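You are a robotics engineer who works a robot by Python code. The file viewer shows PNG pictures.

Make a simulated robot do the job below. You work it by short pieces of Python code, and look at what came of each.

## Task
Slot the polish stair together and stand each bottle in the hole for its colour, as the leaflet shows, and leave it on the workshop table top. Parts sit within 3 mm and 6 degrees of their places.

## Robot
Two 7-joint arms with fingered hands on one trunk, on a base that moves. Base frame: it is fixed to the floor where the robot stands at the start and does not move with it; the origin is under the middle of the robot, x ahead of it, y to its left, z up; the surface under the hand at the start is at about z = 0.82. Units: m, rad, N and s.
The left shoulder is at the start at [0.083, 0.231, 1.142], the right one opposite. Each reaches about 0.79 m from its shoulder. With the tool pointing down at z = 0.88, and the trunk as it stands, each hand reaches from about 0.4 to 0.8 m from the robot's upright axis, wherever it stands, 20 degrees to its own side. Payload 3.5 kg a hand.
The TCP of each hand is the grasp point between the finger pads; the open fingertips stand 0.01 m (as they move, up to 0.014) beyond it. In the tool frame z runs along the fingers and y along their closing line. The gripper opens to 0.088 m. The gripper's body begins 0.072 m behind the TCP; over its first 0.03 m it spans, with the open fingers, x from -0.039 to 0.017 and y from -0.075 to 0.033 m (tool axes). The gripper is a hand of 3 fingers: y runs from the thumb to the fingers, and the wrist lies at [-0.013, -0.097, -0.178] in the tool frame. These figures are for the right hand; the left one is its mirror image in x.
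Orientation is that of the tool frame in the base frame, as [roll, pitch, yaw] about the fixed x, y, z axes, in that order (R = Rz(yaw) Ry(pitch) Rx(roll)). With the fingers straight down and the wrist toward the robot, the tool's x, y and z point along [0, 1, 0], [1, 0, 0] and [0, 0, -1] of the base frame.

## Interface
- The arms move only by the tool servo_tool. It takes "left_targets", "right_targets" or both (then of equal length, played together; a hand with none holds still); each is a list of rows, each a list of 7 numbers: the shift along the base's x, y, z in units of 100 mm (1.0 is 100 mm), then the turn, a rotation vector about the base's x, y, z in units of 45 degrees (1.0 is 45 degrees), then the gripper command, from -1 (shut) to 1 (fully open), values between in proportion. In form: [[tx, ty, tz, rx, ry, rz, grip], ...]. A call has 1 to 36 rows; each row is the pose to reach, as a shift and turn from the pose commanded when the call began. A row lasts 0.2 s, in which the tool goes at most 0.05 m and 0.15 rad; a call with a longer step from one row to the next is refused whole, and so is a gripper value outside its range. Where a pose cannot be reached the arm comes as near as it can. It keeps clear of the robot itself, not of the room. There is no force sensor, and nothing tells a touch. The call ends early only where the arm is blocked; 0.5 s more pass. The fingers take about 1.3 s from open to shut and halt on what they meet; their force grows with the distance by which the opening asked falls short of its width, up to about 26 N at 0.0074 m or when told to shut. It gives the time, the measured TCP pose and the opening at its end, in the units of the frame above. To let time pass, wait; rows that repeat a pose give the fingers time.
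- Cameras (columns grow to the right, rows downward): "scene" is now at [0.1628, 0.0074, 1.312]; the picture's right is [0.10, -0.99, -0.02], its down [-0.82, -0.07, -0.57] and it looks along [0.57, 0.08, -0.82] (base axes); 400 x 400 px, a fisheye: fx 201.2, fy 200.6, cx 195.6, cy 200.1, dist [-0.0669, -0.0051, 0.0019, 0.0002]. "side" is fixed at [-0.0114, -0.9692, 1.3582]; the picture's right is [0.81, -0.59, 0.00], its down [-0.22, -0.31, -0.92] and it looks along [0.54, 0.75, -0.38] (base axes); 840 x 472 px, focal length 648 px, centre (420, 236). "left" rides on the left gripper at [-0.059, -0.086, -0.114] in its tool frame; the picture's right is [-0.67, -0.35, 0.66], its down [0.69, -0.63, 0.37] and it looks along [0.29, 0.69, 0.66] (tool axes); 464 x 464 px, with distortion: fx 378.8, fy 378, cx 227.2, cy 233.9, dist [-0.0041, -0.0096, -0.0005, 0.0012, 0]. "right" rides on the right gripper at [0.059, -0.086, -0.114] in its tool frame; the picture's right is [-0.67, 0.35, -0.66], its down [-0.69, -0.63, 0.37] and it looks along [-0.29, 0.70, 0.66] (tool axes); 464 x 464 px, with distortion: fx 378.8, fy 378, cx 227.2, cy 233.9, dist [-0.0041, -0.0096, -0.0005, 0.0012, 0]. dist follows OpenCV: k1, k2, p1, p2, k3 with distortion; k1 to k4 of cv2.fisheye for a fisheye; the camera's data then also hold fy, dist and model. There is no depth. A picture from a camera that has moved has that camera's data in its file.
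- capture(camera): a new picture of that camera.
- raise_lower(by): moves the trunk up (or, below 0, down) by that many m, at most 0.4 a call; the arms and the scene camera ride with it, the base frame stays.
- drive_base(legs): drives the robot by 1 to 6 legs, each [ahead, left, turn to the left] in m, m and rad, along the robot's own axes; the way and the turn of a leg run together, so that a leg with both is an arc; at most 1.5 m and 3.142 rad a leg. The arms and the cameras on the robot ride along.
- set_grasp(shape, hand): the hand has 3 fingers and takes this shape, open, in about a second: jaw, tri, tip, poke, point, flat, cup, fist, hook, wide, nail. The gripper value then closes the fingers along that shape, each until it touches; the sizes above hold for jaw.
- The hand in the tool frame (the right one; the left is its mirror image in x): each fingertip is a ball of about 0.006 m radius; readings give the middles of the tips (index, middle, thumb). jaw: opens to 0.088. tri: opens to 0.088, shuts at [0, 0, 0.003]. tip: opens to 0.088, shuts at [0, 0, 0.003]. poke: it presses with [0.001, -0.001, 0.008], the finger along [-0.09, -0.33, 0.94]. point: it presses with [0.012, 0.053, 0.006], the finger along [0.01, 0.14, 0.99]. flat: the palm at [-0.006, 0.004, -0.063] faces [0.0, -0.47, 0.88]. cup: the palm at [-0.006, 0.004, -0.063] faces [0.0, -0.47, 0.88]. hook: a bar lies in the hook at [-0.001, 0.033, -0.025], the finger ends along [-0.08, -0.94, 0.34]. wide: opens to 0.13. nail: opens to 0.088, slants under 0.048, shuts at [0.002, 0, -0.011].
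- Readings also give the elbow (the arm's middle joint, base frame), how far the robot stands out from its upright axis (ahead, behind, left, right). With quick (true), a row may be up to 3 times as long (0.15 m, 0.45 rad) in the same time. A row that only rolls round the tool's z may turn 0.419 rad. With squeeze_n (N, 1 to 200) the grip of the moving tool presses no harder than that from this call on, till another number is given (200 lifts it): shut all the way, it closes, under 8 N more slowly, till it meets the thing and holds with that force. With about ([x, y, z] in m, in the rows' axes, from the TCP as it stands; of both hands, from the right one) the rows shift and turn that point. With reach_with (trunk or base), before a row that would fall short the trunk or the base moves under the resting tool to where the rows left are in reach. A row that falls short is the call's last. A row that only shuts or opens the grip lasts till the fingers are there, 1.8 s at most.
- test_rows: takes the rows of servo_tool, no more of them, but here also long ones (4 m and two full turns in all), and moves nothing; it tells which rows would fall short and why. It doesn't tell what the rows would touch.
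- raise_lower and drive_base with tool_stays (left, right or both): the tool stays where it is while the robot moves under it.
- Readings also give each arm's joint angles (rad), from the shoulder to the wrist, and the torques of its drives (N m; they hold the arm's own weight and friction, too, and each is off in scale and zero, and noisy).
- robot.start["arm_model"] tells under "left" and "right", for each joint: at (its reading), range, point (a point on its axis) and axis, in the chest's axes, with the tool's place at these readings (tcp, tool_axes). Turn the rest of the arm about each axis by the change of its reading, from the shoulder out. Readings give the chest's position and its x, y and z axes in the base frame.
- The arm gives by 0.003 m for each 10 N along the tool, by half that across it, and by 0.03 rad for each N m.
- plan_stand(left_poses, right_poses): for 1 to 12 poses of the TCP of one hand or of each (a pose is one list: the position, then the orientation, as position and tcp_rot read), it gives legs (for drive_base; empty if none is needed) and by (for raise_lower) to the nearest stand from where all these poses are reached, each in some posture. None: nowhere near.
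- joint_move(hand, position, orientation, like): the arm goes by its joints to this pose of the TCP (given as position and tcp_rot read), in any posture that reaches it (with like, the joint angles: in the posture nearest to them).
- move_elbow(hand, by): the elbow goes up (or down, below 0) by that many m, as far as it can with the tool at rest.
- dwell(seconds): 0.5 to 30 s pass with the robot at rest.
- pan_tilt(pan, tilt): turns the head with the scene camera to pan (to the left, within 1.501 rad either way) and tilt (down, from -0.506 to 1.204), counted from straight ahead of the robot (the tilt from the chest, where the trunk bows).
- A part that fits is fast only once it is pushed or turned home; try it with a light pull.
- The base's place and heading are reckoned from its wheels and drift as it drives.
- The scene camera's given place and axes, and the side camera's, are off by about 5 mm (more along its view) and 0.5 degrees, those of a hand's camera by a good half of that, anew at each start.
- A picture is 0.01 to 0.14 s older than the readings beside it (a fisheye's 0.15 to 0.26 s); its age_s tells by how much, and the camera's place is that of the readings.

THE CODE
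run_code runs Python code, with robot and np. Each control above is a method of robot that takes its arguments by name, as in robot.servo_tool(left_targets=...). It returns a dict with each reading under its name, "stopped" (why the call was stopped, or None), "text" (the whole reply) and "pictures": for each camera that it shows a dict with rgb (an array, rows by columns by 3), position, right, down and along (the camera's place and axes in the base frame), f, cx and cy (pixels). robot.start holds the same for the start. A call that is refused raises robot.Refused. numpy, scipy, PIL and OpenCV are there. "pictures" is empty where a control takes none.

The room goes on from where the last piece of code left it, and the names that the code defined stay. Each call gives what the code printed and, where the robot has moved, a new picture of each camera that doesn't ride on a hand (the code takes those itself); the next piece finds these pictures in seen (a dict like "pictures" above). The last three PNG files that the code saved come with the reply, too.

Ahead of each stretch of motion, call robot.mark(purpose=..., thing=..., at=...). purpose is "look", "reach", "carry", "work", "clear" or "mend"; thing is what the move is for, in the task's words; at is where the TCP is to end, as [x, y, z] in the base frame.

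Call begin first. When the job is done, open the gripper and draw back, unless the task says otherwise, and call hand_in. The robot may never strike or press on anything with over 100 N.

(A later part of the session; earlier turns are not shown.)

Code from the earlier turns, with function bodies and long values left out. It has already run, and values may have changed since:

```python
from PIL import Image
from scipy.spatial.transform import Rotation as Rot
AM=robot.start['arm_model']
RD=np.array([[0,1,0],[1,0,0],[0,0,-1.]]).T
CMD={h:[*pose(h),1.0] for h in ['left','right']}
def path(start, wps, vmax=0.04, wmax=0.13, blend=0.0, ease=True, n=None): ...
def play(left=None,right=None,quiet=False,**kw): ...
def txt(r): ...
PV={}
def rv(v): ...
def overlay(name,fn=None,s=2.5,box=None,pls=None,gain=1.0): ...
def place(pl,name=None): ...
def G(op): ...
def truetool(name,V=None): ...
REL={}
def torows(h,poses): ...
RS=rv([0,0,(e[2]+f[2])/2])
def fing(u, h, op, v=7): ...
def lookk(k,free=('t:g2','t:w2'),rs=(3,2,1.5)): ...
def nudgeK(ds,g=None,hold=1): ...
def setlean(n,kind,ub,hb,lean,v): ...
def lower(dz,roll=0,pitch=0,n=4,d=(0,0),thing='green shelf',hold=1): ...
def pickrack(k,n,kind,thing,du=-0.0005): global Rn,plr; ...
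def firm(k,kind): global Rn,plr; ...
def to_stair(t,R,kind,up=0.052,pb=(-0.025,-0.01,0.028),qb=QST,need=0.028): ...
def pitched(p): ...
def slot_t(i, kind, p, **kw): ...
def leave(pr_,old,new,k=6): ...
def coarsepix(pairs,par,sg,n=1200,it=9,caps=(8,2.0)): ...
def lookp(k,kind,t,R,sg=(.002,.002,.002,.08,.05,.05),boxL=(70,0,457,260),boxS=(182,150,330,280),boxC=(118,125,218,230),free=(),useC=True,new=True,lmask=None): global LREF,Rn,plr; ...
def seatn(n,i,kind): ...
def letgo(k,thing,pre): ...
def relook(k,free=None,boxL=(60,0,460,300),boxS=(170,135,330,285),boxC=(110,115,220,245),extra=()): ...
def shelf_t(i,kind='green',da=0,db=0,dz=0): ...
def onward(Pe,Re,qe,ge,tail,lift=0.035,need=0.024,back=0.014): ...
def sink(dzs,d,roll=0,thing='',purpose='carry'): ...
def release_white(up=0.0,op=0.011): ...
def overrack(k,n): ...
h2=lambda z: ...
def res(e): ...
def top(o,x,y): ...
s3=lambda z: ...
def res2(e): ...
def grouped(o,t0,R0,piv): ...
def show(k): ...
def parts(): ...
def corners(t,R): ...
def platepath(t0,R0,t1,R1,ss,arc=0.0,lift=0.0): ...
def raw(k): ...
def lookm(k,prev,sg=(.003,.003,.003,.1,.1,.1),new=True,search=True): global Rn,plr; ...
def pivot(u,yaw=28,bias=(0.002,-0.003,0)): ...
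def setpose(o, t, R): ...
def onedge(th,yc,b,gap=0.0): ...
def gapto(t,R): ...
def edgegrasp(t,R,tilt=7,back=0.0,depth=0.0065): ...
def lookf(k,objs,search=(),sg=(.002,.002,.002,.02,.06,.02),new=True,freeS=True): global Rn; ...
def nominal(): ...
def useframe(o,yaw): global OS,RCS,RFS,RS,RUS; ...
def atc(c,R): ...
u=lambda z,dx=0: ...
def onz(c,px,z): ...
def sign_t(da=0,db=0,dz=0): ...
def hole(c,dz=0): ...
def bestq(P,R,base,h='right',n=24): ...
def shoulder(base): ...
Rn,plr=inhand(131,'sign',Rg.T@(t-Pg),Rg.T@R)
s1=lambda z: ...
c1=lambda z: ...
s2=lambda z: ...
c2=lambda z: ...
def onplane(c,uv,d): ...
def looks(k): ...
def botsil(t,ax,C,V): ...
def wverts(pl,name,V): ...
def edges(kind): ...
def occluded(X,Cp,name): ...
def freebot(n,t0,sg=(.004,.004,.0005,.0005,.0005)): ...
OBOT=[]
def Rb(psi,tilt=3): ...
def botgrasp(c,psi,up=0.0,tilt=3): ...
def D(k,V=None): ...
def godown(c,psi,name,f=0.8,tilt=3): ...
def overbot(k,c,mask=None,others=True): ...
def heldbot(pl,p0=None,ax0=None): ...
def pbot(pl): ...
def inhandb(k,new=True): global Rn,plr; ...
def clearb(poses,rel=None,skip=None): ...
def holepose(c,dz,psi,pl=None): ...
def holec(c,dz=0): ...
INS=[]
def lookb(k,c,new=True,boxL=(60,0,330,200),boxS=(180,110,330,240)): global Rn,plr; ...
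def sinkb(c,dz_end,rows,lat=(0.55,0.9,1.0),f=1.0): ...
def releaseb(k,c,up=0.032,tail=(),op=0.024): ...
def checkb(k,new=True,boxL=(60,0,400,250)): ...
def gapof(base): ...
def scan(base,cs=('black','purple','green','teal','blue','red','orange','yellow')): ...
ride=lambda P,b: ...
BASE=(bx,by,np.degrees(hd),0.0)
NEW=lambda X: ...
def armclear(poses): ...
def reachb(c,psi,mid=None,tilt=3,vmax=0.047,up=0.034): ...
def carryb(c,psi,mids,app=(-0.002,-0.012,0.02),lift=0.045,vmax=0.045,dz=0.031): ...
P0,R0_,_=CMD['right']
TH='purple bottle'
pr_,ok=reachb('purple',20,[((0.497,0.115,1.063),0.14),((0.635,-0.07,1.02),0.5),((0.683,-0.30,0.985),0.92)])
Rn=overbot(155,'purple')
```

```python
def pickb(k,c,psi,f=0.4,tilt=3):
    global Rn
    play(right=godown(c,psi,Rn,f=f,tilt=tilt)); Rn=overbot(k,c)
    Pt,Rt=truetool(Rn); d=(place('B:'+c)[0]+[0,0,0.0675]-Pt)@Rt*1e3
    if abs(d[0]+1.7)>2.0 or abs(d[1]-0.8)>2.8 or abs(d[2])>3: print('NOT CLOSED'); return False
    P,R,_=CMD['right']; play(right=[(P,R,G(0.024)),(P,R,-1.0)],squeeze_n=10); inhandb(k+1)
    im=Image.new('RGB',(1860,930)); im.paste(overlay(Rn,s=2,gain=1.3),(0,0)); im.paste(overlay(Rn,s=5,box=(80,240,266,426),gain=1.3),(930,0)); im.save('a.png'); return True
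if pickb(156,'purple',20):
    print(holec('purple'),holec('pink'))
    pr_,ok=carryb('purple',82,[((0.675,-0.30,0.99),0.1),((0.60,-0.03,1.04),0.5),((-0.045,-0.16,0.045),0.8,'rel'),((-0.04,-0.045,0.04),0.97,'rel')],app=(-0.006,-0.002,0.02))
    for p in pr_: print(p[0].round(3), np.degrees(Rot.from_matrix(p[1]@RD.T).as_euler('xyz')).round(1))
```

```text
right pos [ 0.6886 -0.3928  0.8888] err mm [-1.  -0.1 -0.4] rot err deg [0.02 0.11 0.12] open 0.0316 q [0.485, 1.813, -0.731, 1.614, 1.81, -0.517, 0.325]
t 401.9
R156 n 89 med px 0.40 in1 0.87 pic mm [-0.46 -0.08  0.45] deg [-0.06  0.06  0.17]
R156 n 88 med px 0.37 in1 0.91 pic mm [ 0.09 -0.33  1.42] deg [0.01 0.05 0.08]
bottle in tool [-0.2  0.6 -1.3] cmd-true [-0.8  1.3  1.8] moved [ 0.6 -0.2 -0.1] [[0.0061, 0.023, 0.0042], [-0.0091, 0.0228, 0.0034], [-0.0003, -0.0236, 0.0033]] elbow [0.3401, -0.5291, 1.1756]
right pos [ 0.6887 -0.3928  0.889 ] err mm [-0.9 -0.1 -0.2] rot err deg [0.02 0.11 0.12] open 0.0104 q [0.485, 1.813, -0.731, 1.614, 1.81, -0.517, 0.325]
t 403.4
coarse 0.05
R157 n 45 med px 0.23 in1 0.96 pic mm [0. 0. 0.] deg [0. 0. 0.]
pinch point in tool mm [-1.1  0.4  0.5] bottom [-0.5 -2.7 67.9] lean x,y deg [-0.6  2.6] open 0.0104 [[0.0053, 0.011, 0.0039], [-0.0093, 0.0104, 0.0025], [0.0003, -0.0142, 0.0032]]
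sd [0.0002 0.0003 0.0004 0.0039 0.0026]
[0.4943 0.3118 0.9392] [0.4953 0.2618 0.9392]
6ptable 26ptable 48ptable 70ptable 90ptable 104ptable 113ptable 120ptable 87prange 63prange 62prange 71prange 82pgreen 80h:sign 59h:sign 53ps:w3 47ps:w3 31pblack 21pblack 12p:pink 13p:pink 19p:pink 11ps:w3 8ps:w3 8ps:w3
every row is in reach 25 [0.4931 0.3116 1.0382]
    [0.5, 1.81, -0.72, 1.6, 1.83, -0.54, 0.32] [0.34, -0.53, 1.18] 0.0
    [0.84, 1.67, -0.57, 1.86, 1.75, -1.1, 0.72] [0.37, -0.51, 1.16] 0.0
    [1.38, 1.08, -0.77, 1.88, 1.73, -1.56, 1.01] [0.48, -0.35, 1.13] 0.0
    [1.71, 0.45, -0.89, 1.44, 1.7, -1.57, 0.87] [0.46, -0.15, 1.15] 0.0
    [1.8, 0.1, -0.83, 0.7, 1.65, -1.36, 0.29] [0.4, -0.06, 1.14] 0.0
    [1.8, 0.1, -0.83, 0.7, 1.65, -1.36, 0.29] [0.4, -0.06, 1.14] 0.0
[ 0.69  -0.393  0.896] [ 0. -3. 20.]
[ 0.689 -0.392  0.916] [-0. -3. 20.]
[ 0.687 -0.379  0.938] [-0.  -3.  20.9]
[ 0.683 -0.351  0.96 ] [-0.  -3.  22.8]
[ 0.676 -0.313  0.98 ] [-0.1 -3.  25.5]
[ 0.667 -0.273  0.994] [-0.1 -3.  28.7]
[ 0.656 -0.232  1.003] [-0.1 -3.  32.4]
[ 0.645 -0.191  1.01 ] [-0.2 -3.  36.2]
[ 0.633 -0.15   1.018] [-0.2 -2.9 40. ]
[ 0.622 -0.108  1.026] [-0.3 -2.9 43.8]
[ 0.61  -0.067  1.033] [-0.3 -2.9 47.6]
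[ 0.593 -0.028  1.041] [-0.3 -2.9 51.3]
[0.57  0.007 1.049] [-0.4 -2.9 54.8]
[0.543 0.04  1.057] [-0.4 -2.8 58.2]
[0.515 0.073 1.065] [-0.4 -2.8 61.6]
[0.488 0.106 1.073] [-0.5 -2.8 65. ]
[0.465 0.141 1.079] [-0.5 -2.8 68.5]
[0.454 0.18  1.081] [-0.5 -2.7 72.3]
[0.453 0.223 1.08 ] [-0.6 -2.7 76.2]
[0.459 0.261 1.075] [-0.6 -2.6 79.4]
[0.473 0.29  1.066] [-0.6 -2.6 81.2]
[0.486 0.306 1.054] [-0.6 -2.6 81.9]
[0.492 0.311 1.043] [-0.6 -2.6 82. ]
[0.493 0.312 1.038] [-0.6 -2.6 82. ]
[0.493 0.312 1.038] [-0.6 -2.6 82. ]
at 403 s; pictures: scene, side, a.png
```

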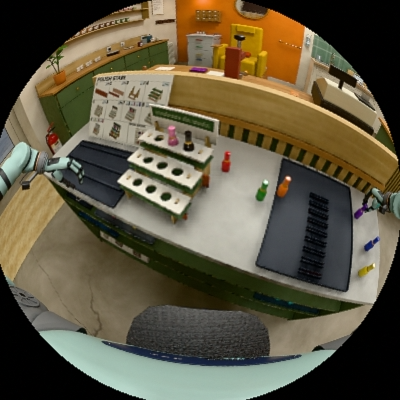

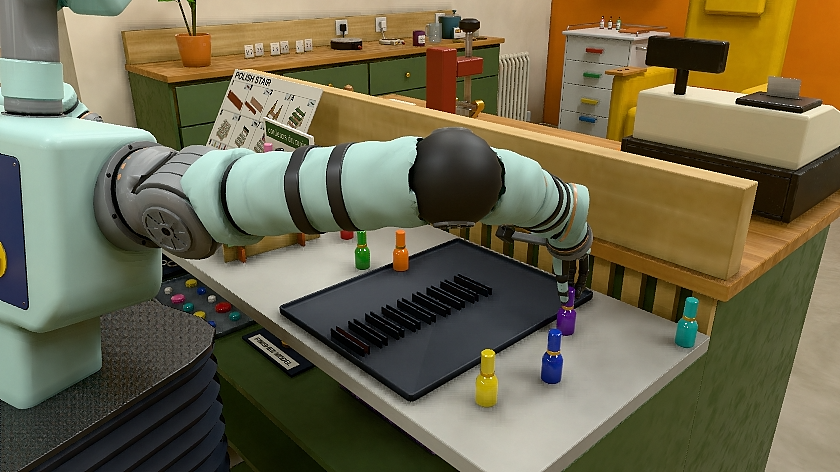

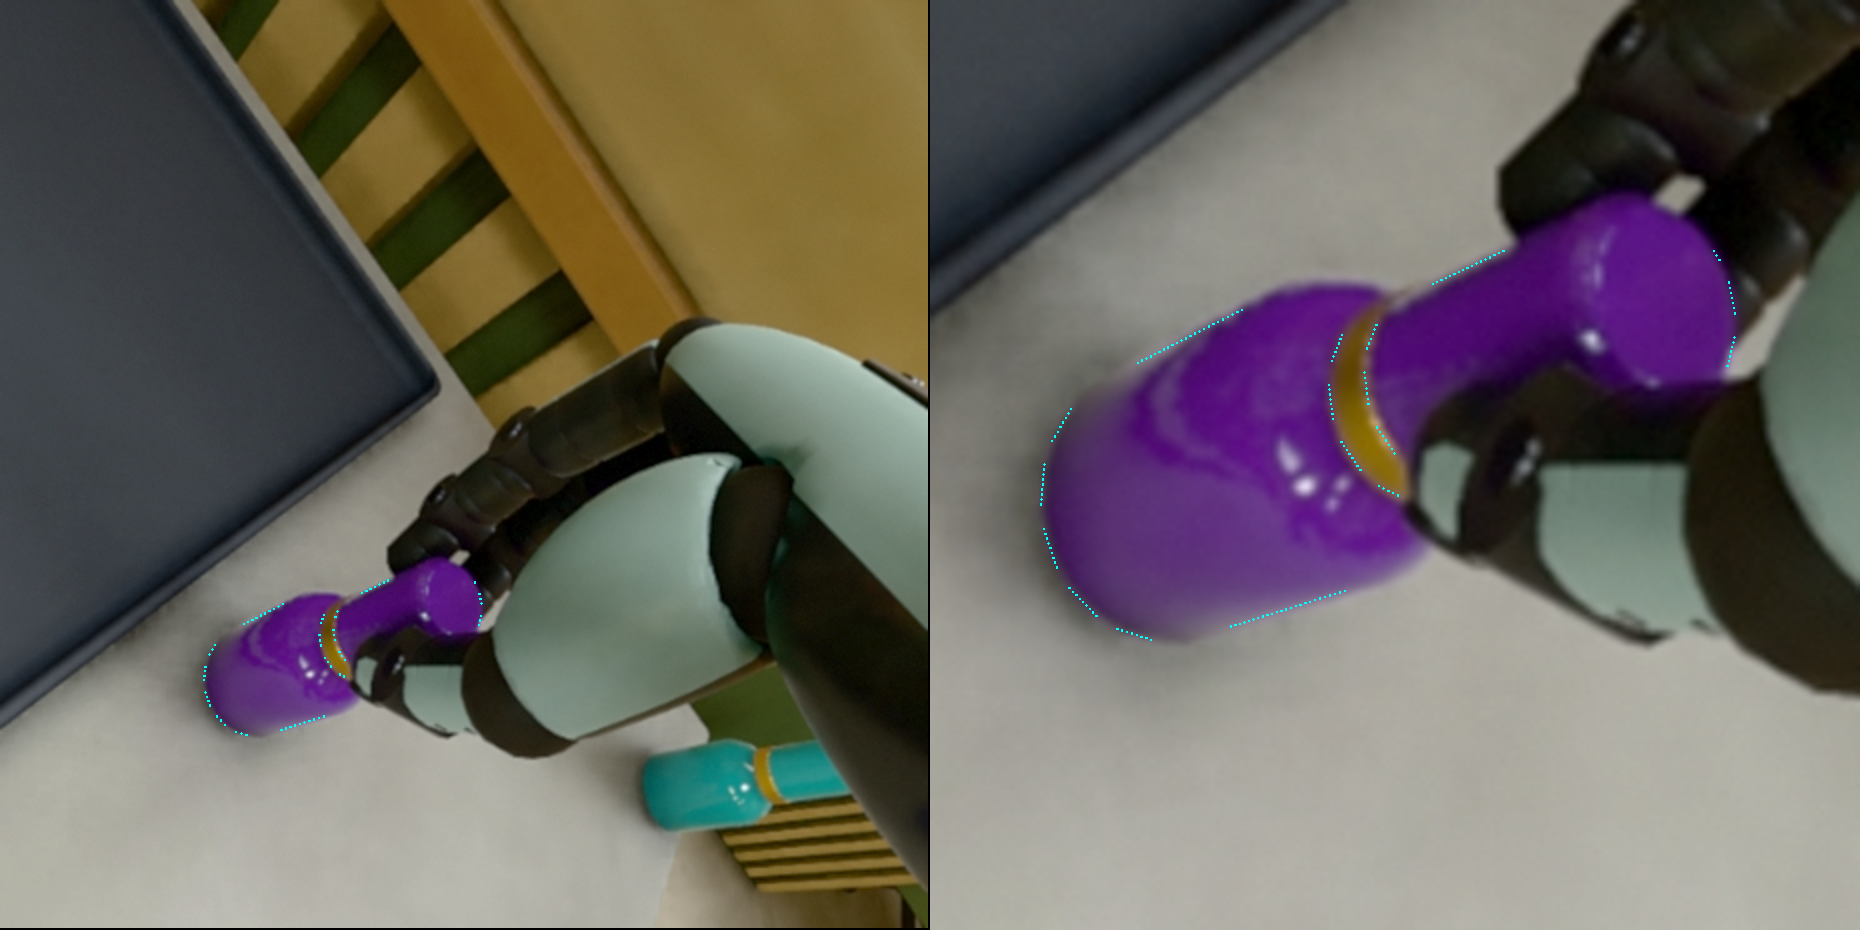

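```python
pr_,ok=carryb('purple',82,[((0.675,-0.30,0.99),0.1),((0.60,-0.04,1.04),0.5),((-0.052,-0.16,0.04),0.8,'rel'),((-0.05,-0.022,0.036),0.98,'rel')],app=(-0.006,0.0,0.02))
Pe,Re=holepose('purple',-0.002,82); r=robot.test_rows(right_targets=torows('right',pr_+[(Pe,Re,-1.0)])); print(txt(r)); clearb([(Pe,Re,G(0.024))],skip='B:purple')
if ok and 'every row' in r['text']:
    robot.mark(purpose='carry',thing=TH,at=[float(x) for x in pr_[-1][0]])
    play(right=pr_); OBOT.remove('B:purple')
    lookb(158,'purple',boxL=(70,20,250,155))
```

```text
7ptable 26ptable 48ptable 71ptable 91ptable 105ptable 114ptable 118prange 84prange 62prange 64prange 75prange 84pgreen 75h:sign 59h:sign 48ps:w3 44ps:w3 33pblack 34pblack 24p:pink 24p:pink 22p:pink 11ps:w3 8ps:w3 8ps:w3
every row is in reach 25 [0.4931 0.3116 1.0382]
    [0.5, 1.81, -0.72, 1.6, 1.83, -0.54, 0.32] [0.34, -0.53, 1.18] 0.0
    [0.85, 1.67, -0.57, 1.86, 1.76, -1.11, 0.72] [0.38, -0.51, 1.16] 0.0
    [1.39, 1.08, -0.77, 1.9, 1.74, -1.56, 1.02] [0.48, -0.35, 1.13] 0.0
    [1.72, 0.42, -0.9, 1.42, 1.68, -1.56, 0.88] [0.46, -0.14, 1.15] 0.0
    [1.8, 0.1, -0.83, 0.7, 1.65, -1.36, 0.29] [0.4, -0.06, 1.14] 0.0
    [1.8, 0.1, -0.83, 0.7, 1.65, -1.36, 0.29] [0.4, -0.06, 1.14] 0.0
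every row is in reach
12h:sign
right pos [0.4904 0.3115 1.0383] err mm [-2.7 -0.1  0.1] rot err deg [ 0.1  -0.06  0.23] open 0.0089 q [1.791, 0.119, -0.834, 0.75, 1.653, -1.367, 0.318]
t 409.7
R158 n 39 med px 0.21 in1 0.87 pic mm [-0.5 -0.3  0. ] deg [ 0.06 -0.06  0.06]
L158 n 1288 med px 0.19 in1 0.95 pic mm [ 0.14  0.57 -0.99] deg [ 0.01 -0.11  0.16]
search 0.29
R158 n 753 med px 0.32 in1 0.96 pic mm [-0.11  0.27 -1.  ] deg [ 0.16 -0.07 -0.  ]
L158 n 1298 med px 0.19 in1 0.96 pic mm [ 0.21  0.52 -1.07] deg [ 0.02 -0.1   0.17]
pinch point in tool mm [-1.4  1.3  0.1] bottom [-4.  -3.  67.5] lean x,y deg [2.2 3.6] open 0.0089 [[0.0053, 0.011, 0.0039], [-0.0093, 0.0104, 0.0025], [-0.0001, -0.012, 0.0032]]
BOTTOM off (a,b,h) [ 3.33 -1.35 31.03] lean (a,b) deg [-2.71  1.4 ] cmd-true [0.2 0.5 0.5] elbow [0.4052, -0.0636, 1.1433]
at 410 s; pictures: scene, side, a.png
```

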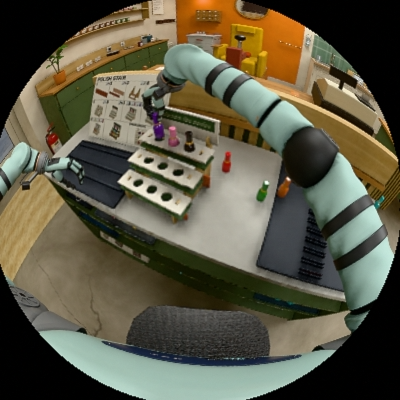

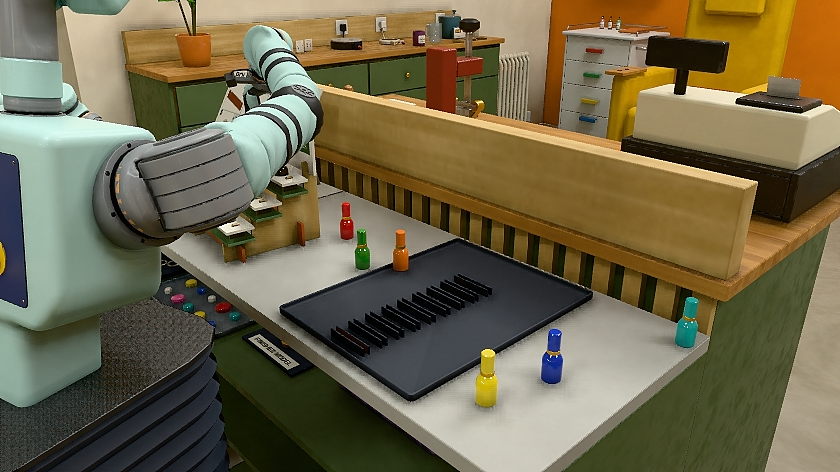

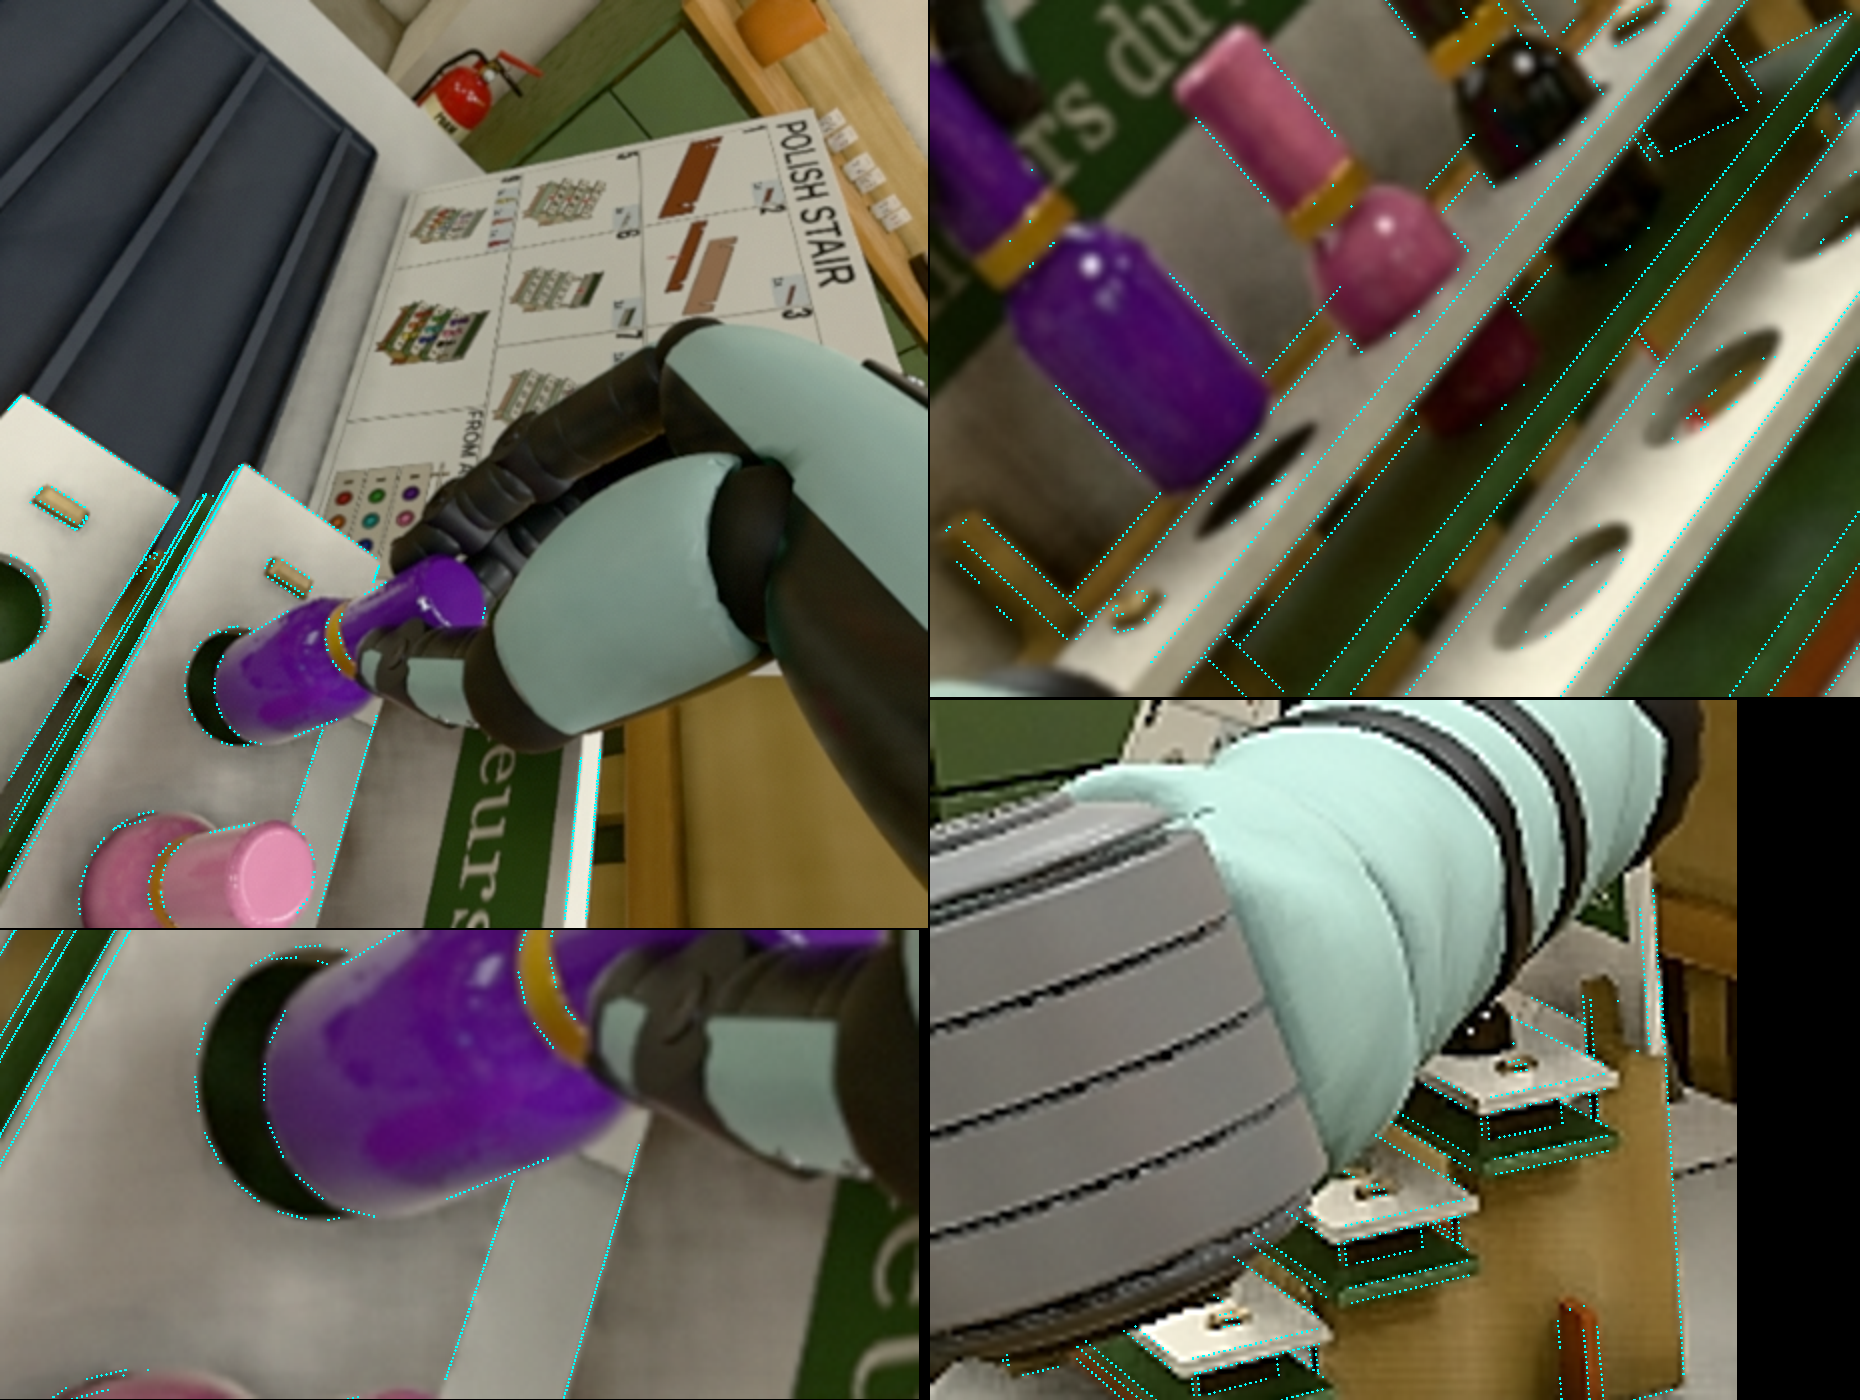

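```python
def aimb(c,dz_end,rows=(0.1,0.35,0.7,0.93,1.0),lat=(0.45,0.85,1.0),f=1.0,fr=1.0):
    t,R=place(plr,Rn); off=t-holec(c); P0,R0_,g=CMD['right']; Pt,Rt=truetool(Rn)
    v=np.cross(R[:,2],[0,0,1.]); v=v/np.linalg.norm(v)*np.arcsin(np.linalg.norm(v))*fr; out=[]
    for i,s in enumerate(rows):
        l=lat[i] if i<len(lat) else 1; dR=rv(v*l); tb=t-f*l*np.r_[off[:2],0]-[0,0,(off[2]-dz_end)*s]
        out.append((tb+dR@(Pt-t)+(P0-Pt),dR@R0_,g))
    out+=[out[-1]]; print('tcp shift',((out[-1][0]-P0)*1e3).round(1)); clearb(out,REL[plr](PV))
    robot.mark(purpose='carry',thing=TH,at=[float(x) for x in out[-1][0]]); play(right=out)
aimb('purple',0.022)
lookb(159,'purple',boxL=(70,20,250,155))
```

```text
tcp shift [-0.1 -0.3 -8.9]
7ps:w3 5ps:w3 2ps:w3 1ps:w3 1ps:w3 1ps:w3
right pos [0.4925 0.3095 1.0276] err mm [-0.5 -1.8 -1.7] rot err deg [-0.2  -0.29  0.05] open 0.0089 q [1.761, 0.122, -0.817, 0.754, 1.665, -1.349, 0.304]
t 411.1
R159 n 34 med px 0.38 in1 0.94 pic mm [-0.5 -0.3  0. ] deg [ 0.06 -0.06  0.06]
L159 n 1268 med px 0.19 in1 0.94 pic mm [ 0.3   0.42 -0.99] deg [ 0.02 -0.09  0.17]
search 0.29
R159 n 811 med px 0.35 in1 0.95 pic mm [-0.16  0.49  0.16] deg [ 0.04 -0.05 -0.02]
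L159 n 1275 med px 0.19 in1 0.95 pic mm [ 0.3   0.33 -1.09] deg [ 0.04 -0.09  0.18]
pinch point in tool mm [-3.   2.8  2.5] bottom [-3.4 -3.  69.7] lean x,y deg [0.3 4.9] open 0.0089 [[0.0053, 0.011, 0.0039], [-0.0093, 0.0104, 0.0025], [-0.0001, -0.012, 0.0032]]
BOTTOM off (a,b,h) [-0.25 -0.65 19.86] lean (a,b) deg [1.84 1.25] cmd-true [0.1 1.1 0.4] elbow [0.408, -0.0656, 1.1336]
at 411 s; pictures: scene, side, a.png
```

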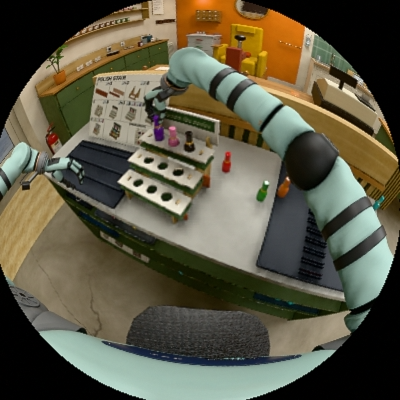

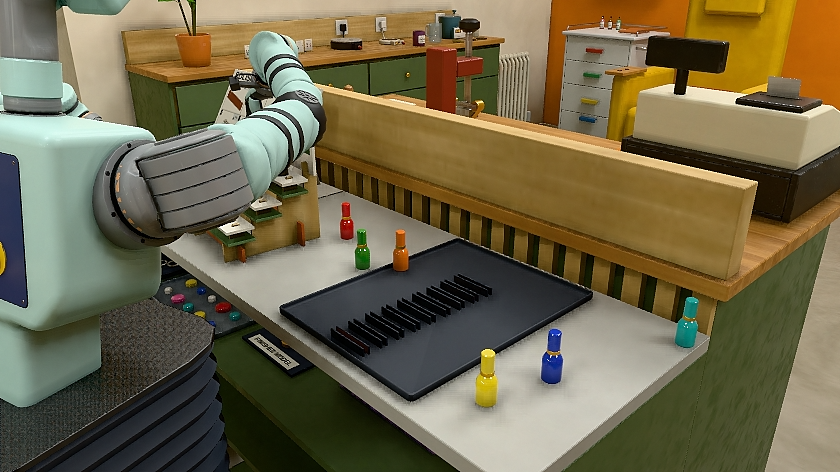

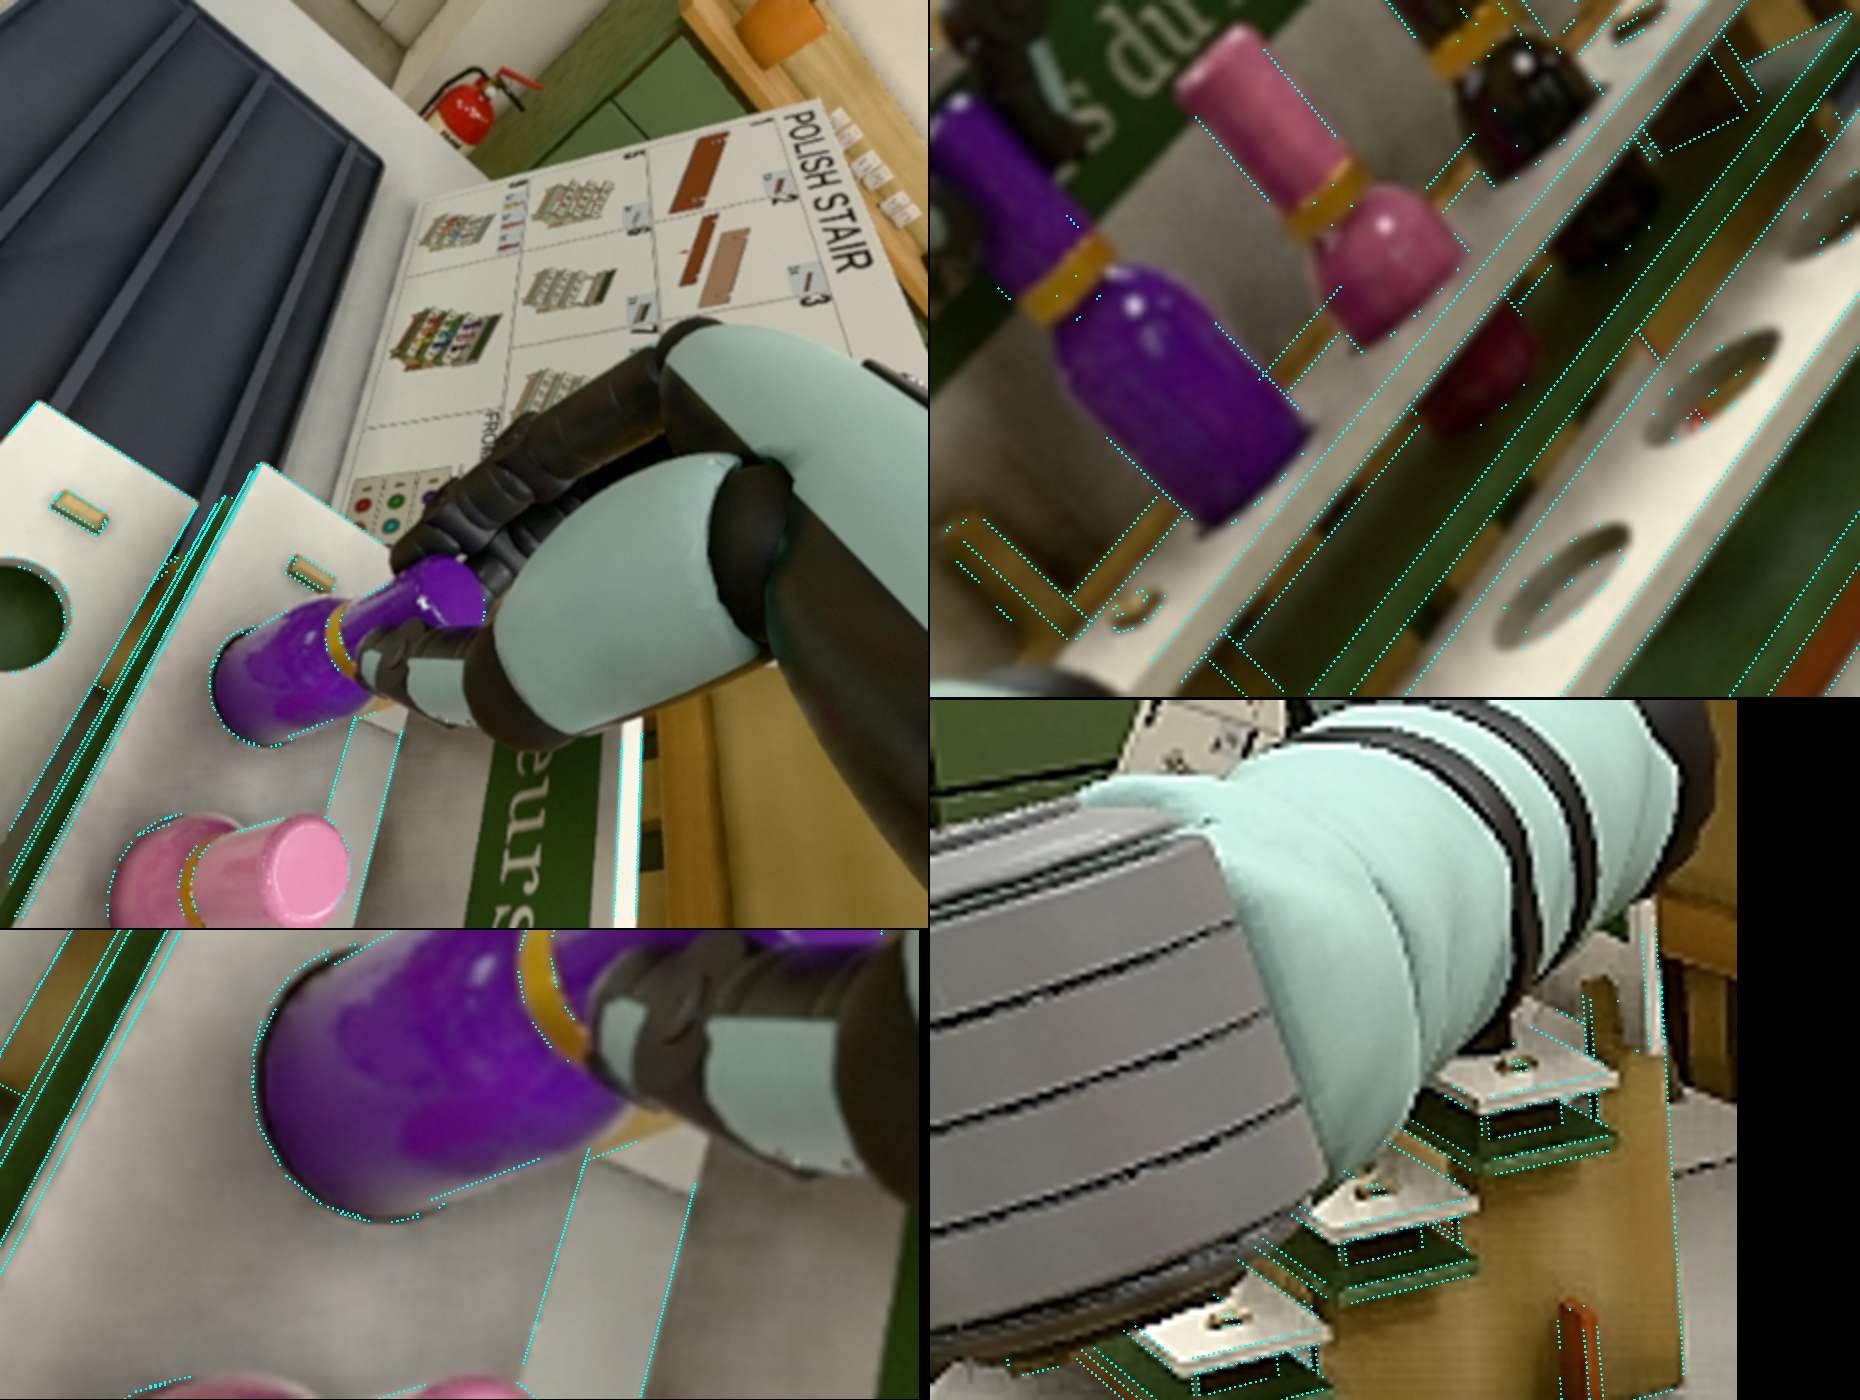

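```python
sinkb('purple',-0.0006,(0.15,0.42,0.72,0.93,1.0),f=0.0)
lookb(160,'purple',boxL=(70,20,250,155))
P0,R0_,_=CMD['right']; clearb([(P0,R0_,G(0.024)),(P0+[0,0,0.015],R0_,G(0.024)),(P0+[0,0,0.032],R0_,G(0.024))])
```

```text
right pos [0.4918 0.3118 1.0077] err mm [-1.2  0.5 -1.1] rot err deg [0.14 0.07 0.27] open 0.0094 q [1.717, 0.12, -0.827, 0.777, 1.634, -1.312, 0.295]
t 412.5
R160 n 23 med px 0.35 in1 0.87 pic mm [-0.5 -0.3  0. ] deg [ 0.06 -0.06  0.06]
L160 n 1254 med px 0.20 in1 0.93 pic mm [ 0.35  0.44 -1.07] deg [ 0.02 -0.06  0.16]
search 0.27
R160 n 907 med px 0.30 in1 0.98 pic mm [-1.   -0.4   0.26] deg [ 0.24 -0.18  0.27]
L160 n 1247 med px 0.19 in1 0.95 pic mm [ 0.38  0.43 -1.09] deg [ 0.02 -0.06  0.16]
pinch point in tool mm [-1.6  1.  -0.4] bottom [-3.5 -2.9 67. ] lean x,y deg [1.6 3.4] open 0.0094 [[0.0057, 0.0101, 0.0035], [-0.0093, 0.0104, 0.0025], [-0.0012, -0.012, 0.0013]]
BOTTOM off (a,b,h) [-0.78  0.41  2.12] lean (a,b) deg [ 0.36 -0.28] cmd-true [0.7 0.2 0.4] elbow [0.4086, -0.0734, 1.1226]
10h:sign 12h:sign 23h:sign
at 413 s; pictures: scene, side, a.png
```

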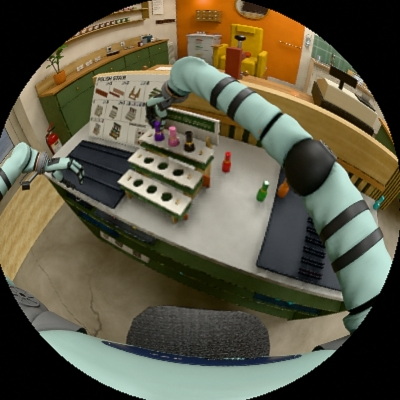

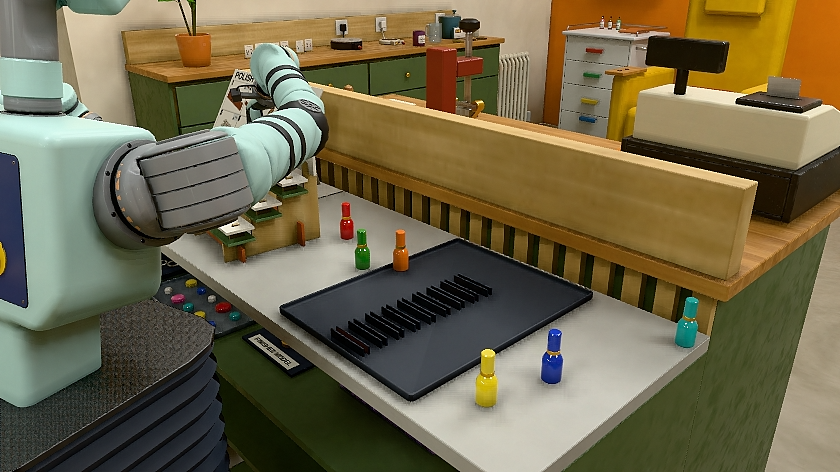

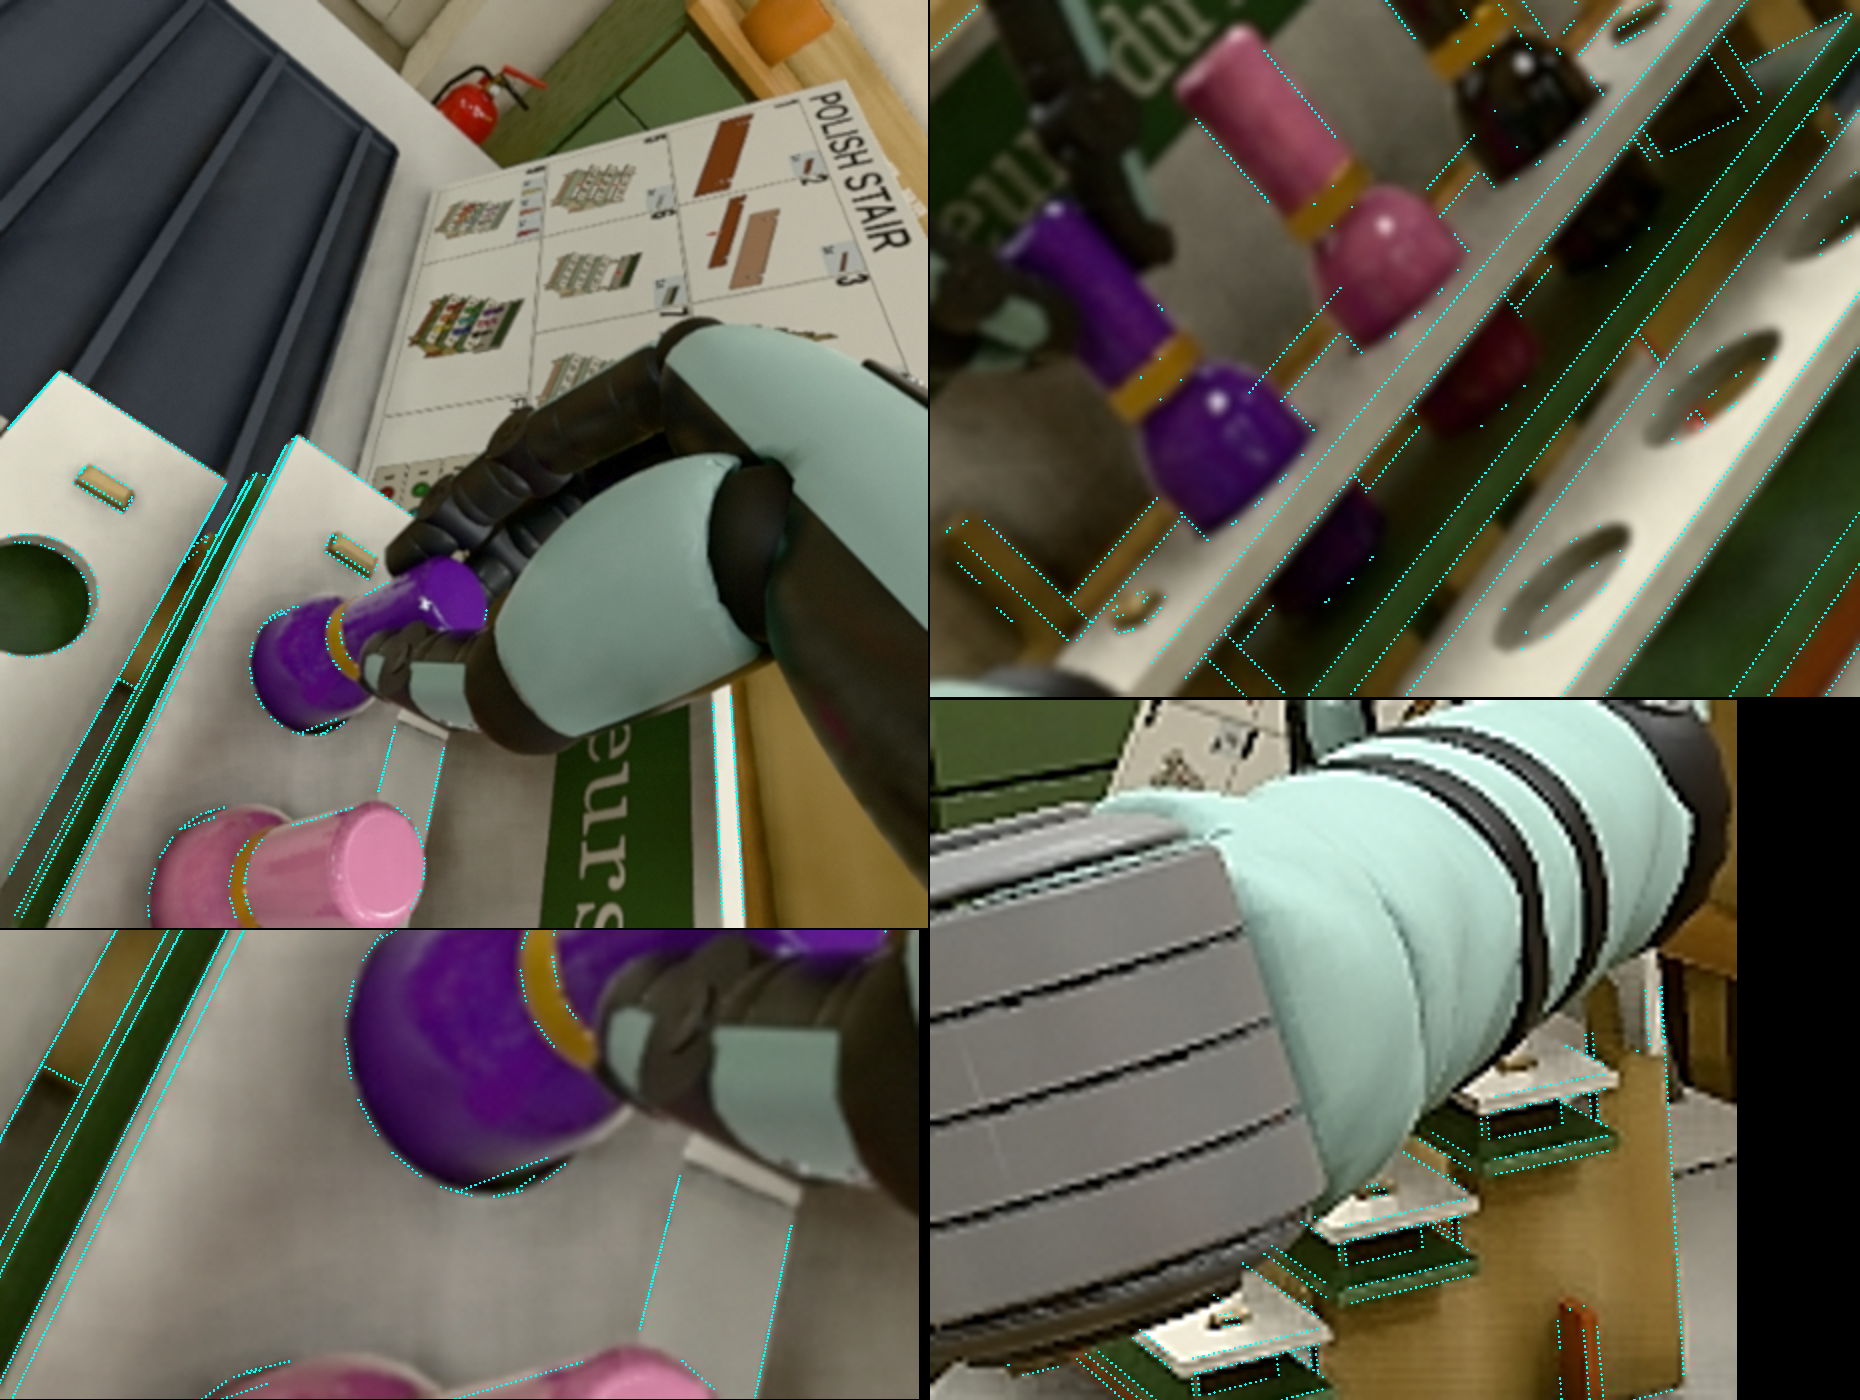

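```python
def releaseb(k,c,up=0.032,tail=(),op=0.024,down=0.0):
    P0,R0_,_=CMD['right']; g=G(op); P1=P0-[0,0,down]
    pr_=([(P1,R0_,-1.0)] if down>0 else [])+[(P1,R0_,g)]+path((P1,R0_,g),[(P1+[0,0,up],R0_,g,0.012)]+list(tail),blend=0.7)
    freebot('I:'+c,holec(c),(.002,.002,.002,.02,.02)); clearb(pr_)
    robot.mark(purpose='clear',thing=TH,at=[float(x) for x in pr_[-1][0]]); play(right=pr_+[pr_[-1]])
    INS.append('I:'+c); OBOT.append('I:'+c); checkb(k)
P0,R0_,_=CMD['right']
releaseb(161,'purple',down=0.002,tail=[(P0+RS@[-0.014,-0.012,0.046],R0_,G(0.024),0.025)])
TH='blue bottle'
for psi in (0,10,20,33,45):
    Pg,Rg=botgrasp('blue',psi); r=bestq(Pg,Rg,BASE); print(psi,None if r is None else (r[0].round(2),round(r[1],2),r[2].round(2)))
pr_,ok=reachb('blue',15,[((0.47,0.16,1.065),0.16),((0.59,-0.07,1.02),0.48),((0.60,-0.34,0.985),0.88)])
```

```text
11h:sign 10h:sign 10h:sign 11h:sign 15h:sign 24h:sign 31h:pink 34h:pink
right pos [0.4786 0.2996 1.0544] err mm [-0.6  0.6 -0.4] rot err deg [0.14 0.07 0.27] open 0.0231 q [1.758, 0.183, -0.808, 0.908, 1.679, -1.422, 0.433]
t 415.4
R161 n 675 med px 0.30 in1 0.95 pic mm [-0.93 -0.83 -0.65] deg [ 0.03 -0.15  0.07]
L161 n 1240 med px 0.20 in1 0.94 pic mm [ 0.25  0.33 -0.99] deg [ 0.03 -0.1   0.15]
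R161 n 726 med px 0.30 in1 0.95 pic mm [-0.99 -0.76 -0.67] deg [ 0.02 -0.16  0.08]
L161 n 1296 med px 0.19 in1 0.95 pic mm [ 0.33  0.25 -1.09] deg [ 0.05 -0.09  0.16]
I:pink [-0.7 -0.4  0.3] [-0.5 -0.3]
I:black [0.4 0.8 0.1] [-0.3  0.2]
I:purple [-0.6  0.6 -0. ] [-0.1  0.1]
0 (array([-0.43,  1.1 ,  0.67,  1.98,  1.34, -1.32,  0.85]), np.float64(0.53), array([-0.03, -0.51,  1.02]))
10 (array([-0.35,  1.01,  0.71,  1.93,  1.47, -1.38,  0.55]), np.float64(0.58), array([-0.02, -0.5 ,  0.99]))
20 (array([-0.48,  1.15,  0.7 ,  1.86,  1.65, -1.16,  0.28]), np.float64(0.66), array([-0.03, -0.52,  1.04]))
33 (array([-0.39,  1.12,  0.7 ,  1.76,  1.86, -1.29, -0.03]), np.float64(0.76), array([-0.02, -0.52,  1.02]))
45 (array([-0.2 ,  1.02,  0.74,  1.66,  1.99, -1.61, -0.19]), np.float64(0.86), array([ 0.01, -0.51,  0.98]))
31hurple 34h:pink 37hblack 40h:sign 30h:sign 43h:sign 72h:sign 112h:sign 116hrange 107hrange 109hrange 126hrange 155hrange 166htable 160htable 125h:blue 88h:blue 58h:blue 40h:blue 26h:blue 20h:blue 20h:blue
every row is in reach 22
    [1.72, 0.24, -0.82, 1.01, 1.67, -1.44, 0.5] [0.43, -0.09, 1.14] 0.0
    [1.44, 0.89, -0.78, 1.87, 1.71, -1.59, 1.04] [0.49, -0.29, 1.12] 0.0
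    [0.97, 1.45, -0.53, 2.04, 1.72, -1.35, 0.91] [0.41, -0.47, 1.13] 0.0
    [0.51, 2.28, -0.79, 2.06, 1.95, -0.35, 0.4] [0.28, -0.5, 1.3] 0.0
    [0.9, 2.25, -1.46, 1.95, 2.25, -0.19, -0.17] [0.25, -0.53, 1.27] 0.0
    [0.9, 2.25, -1.46, 1.95, 2.25, -0.19, -0.17] [0.25, -0.53, 1.27] 0.0
at 415 s; pictures: scene, side, a.png
```

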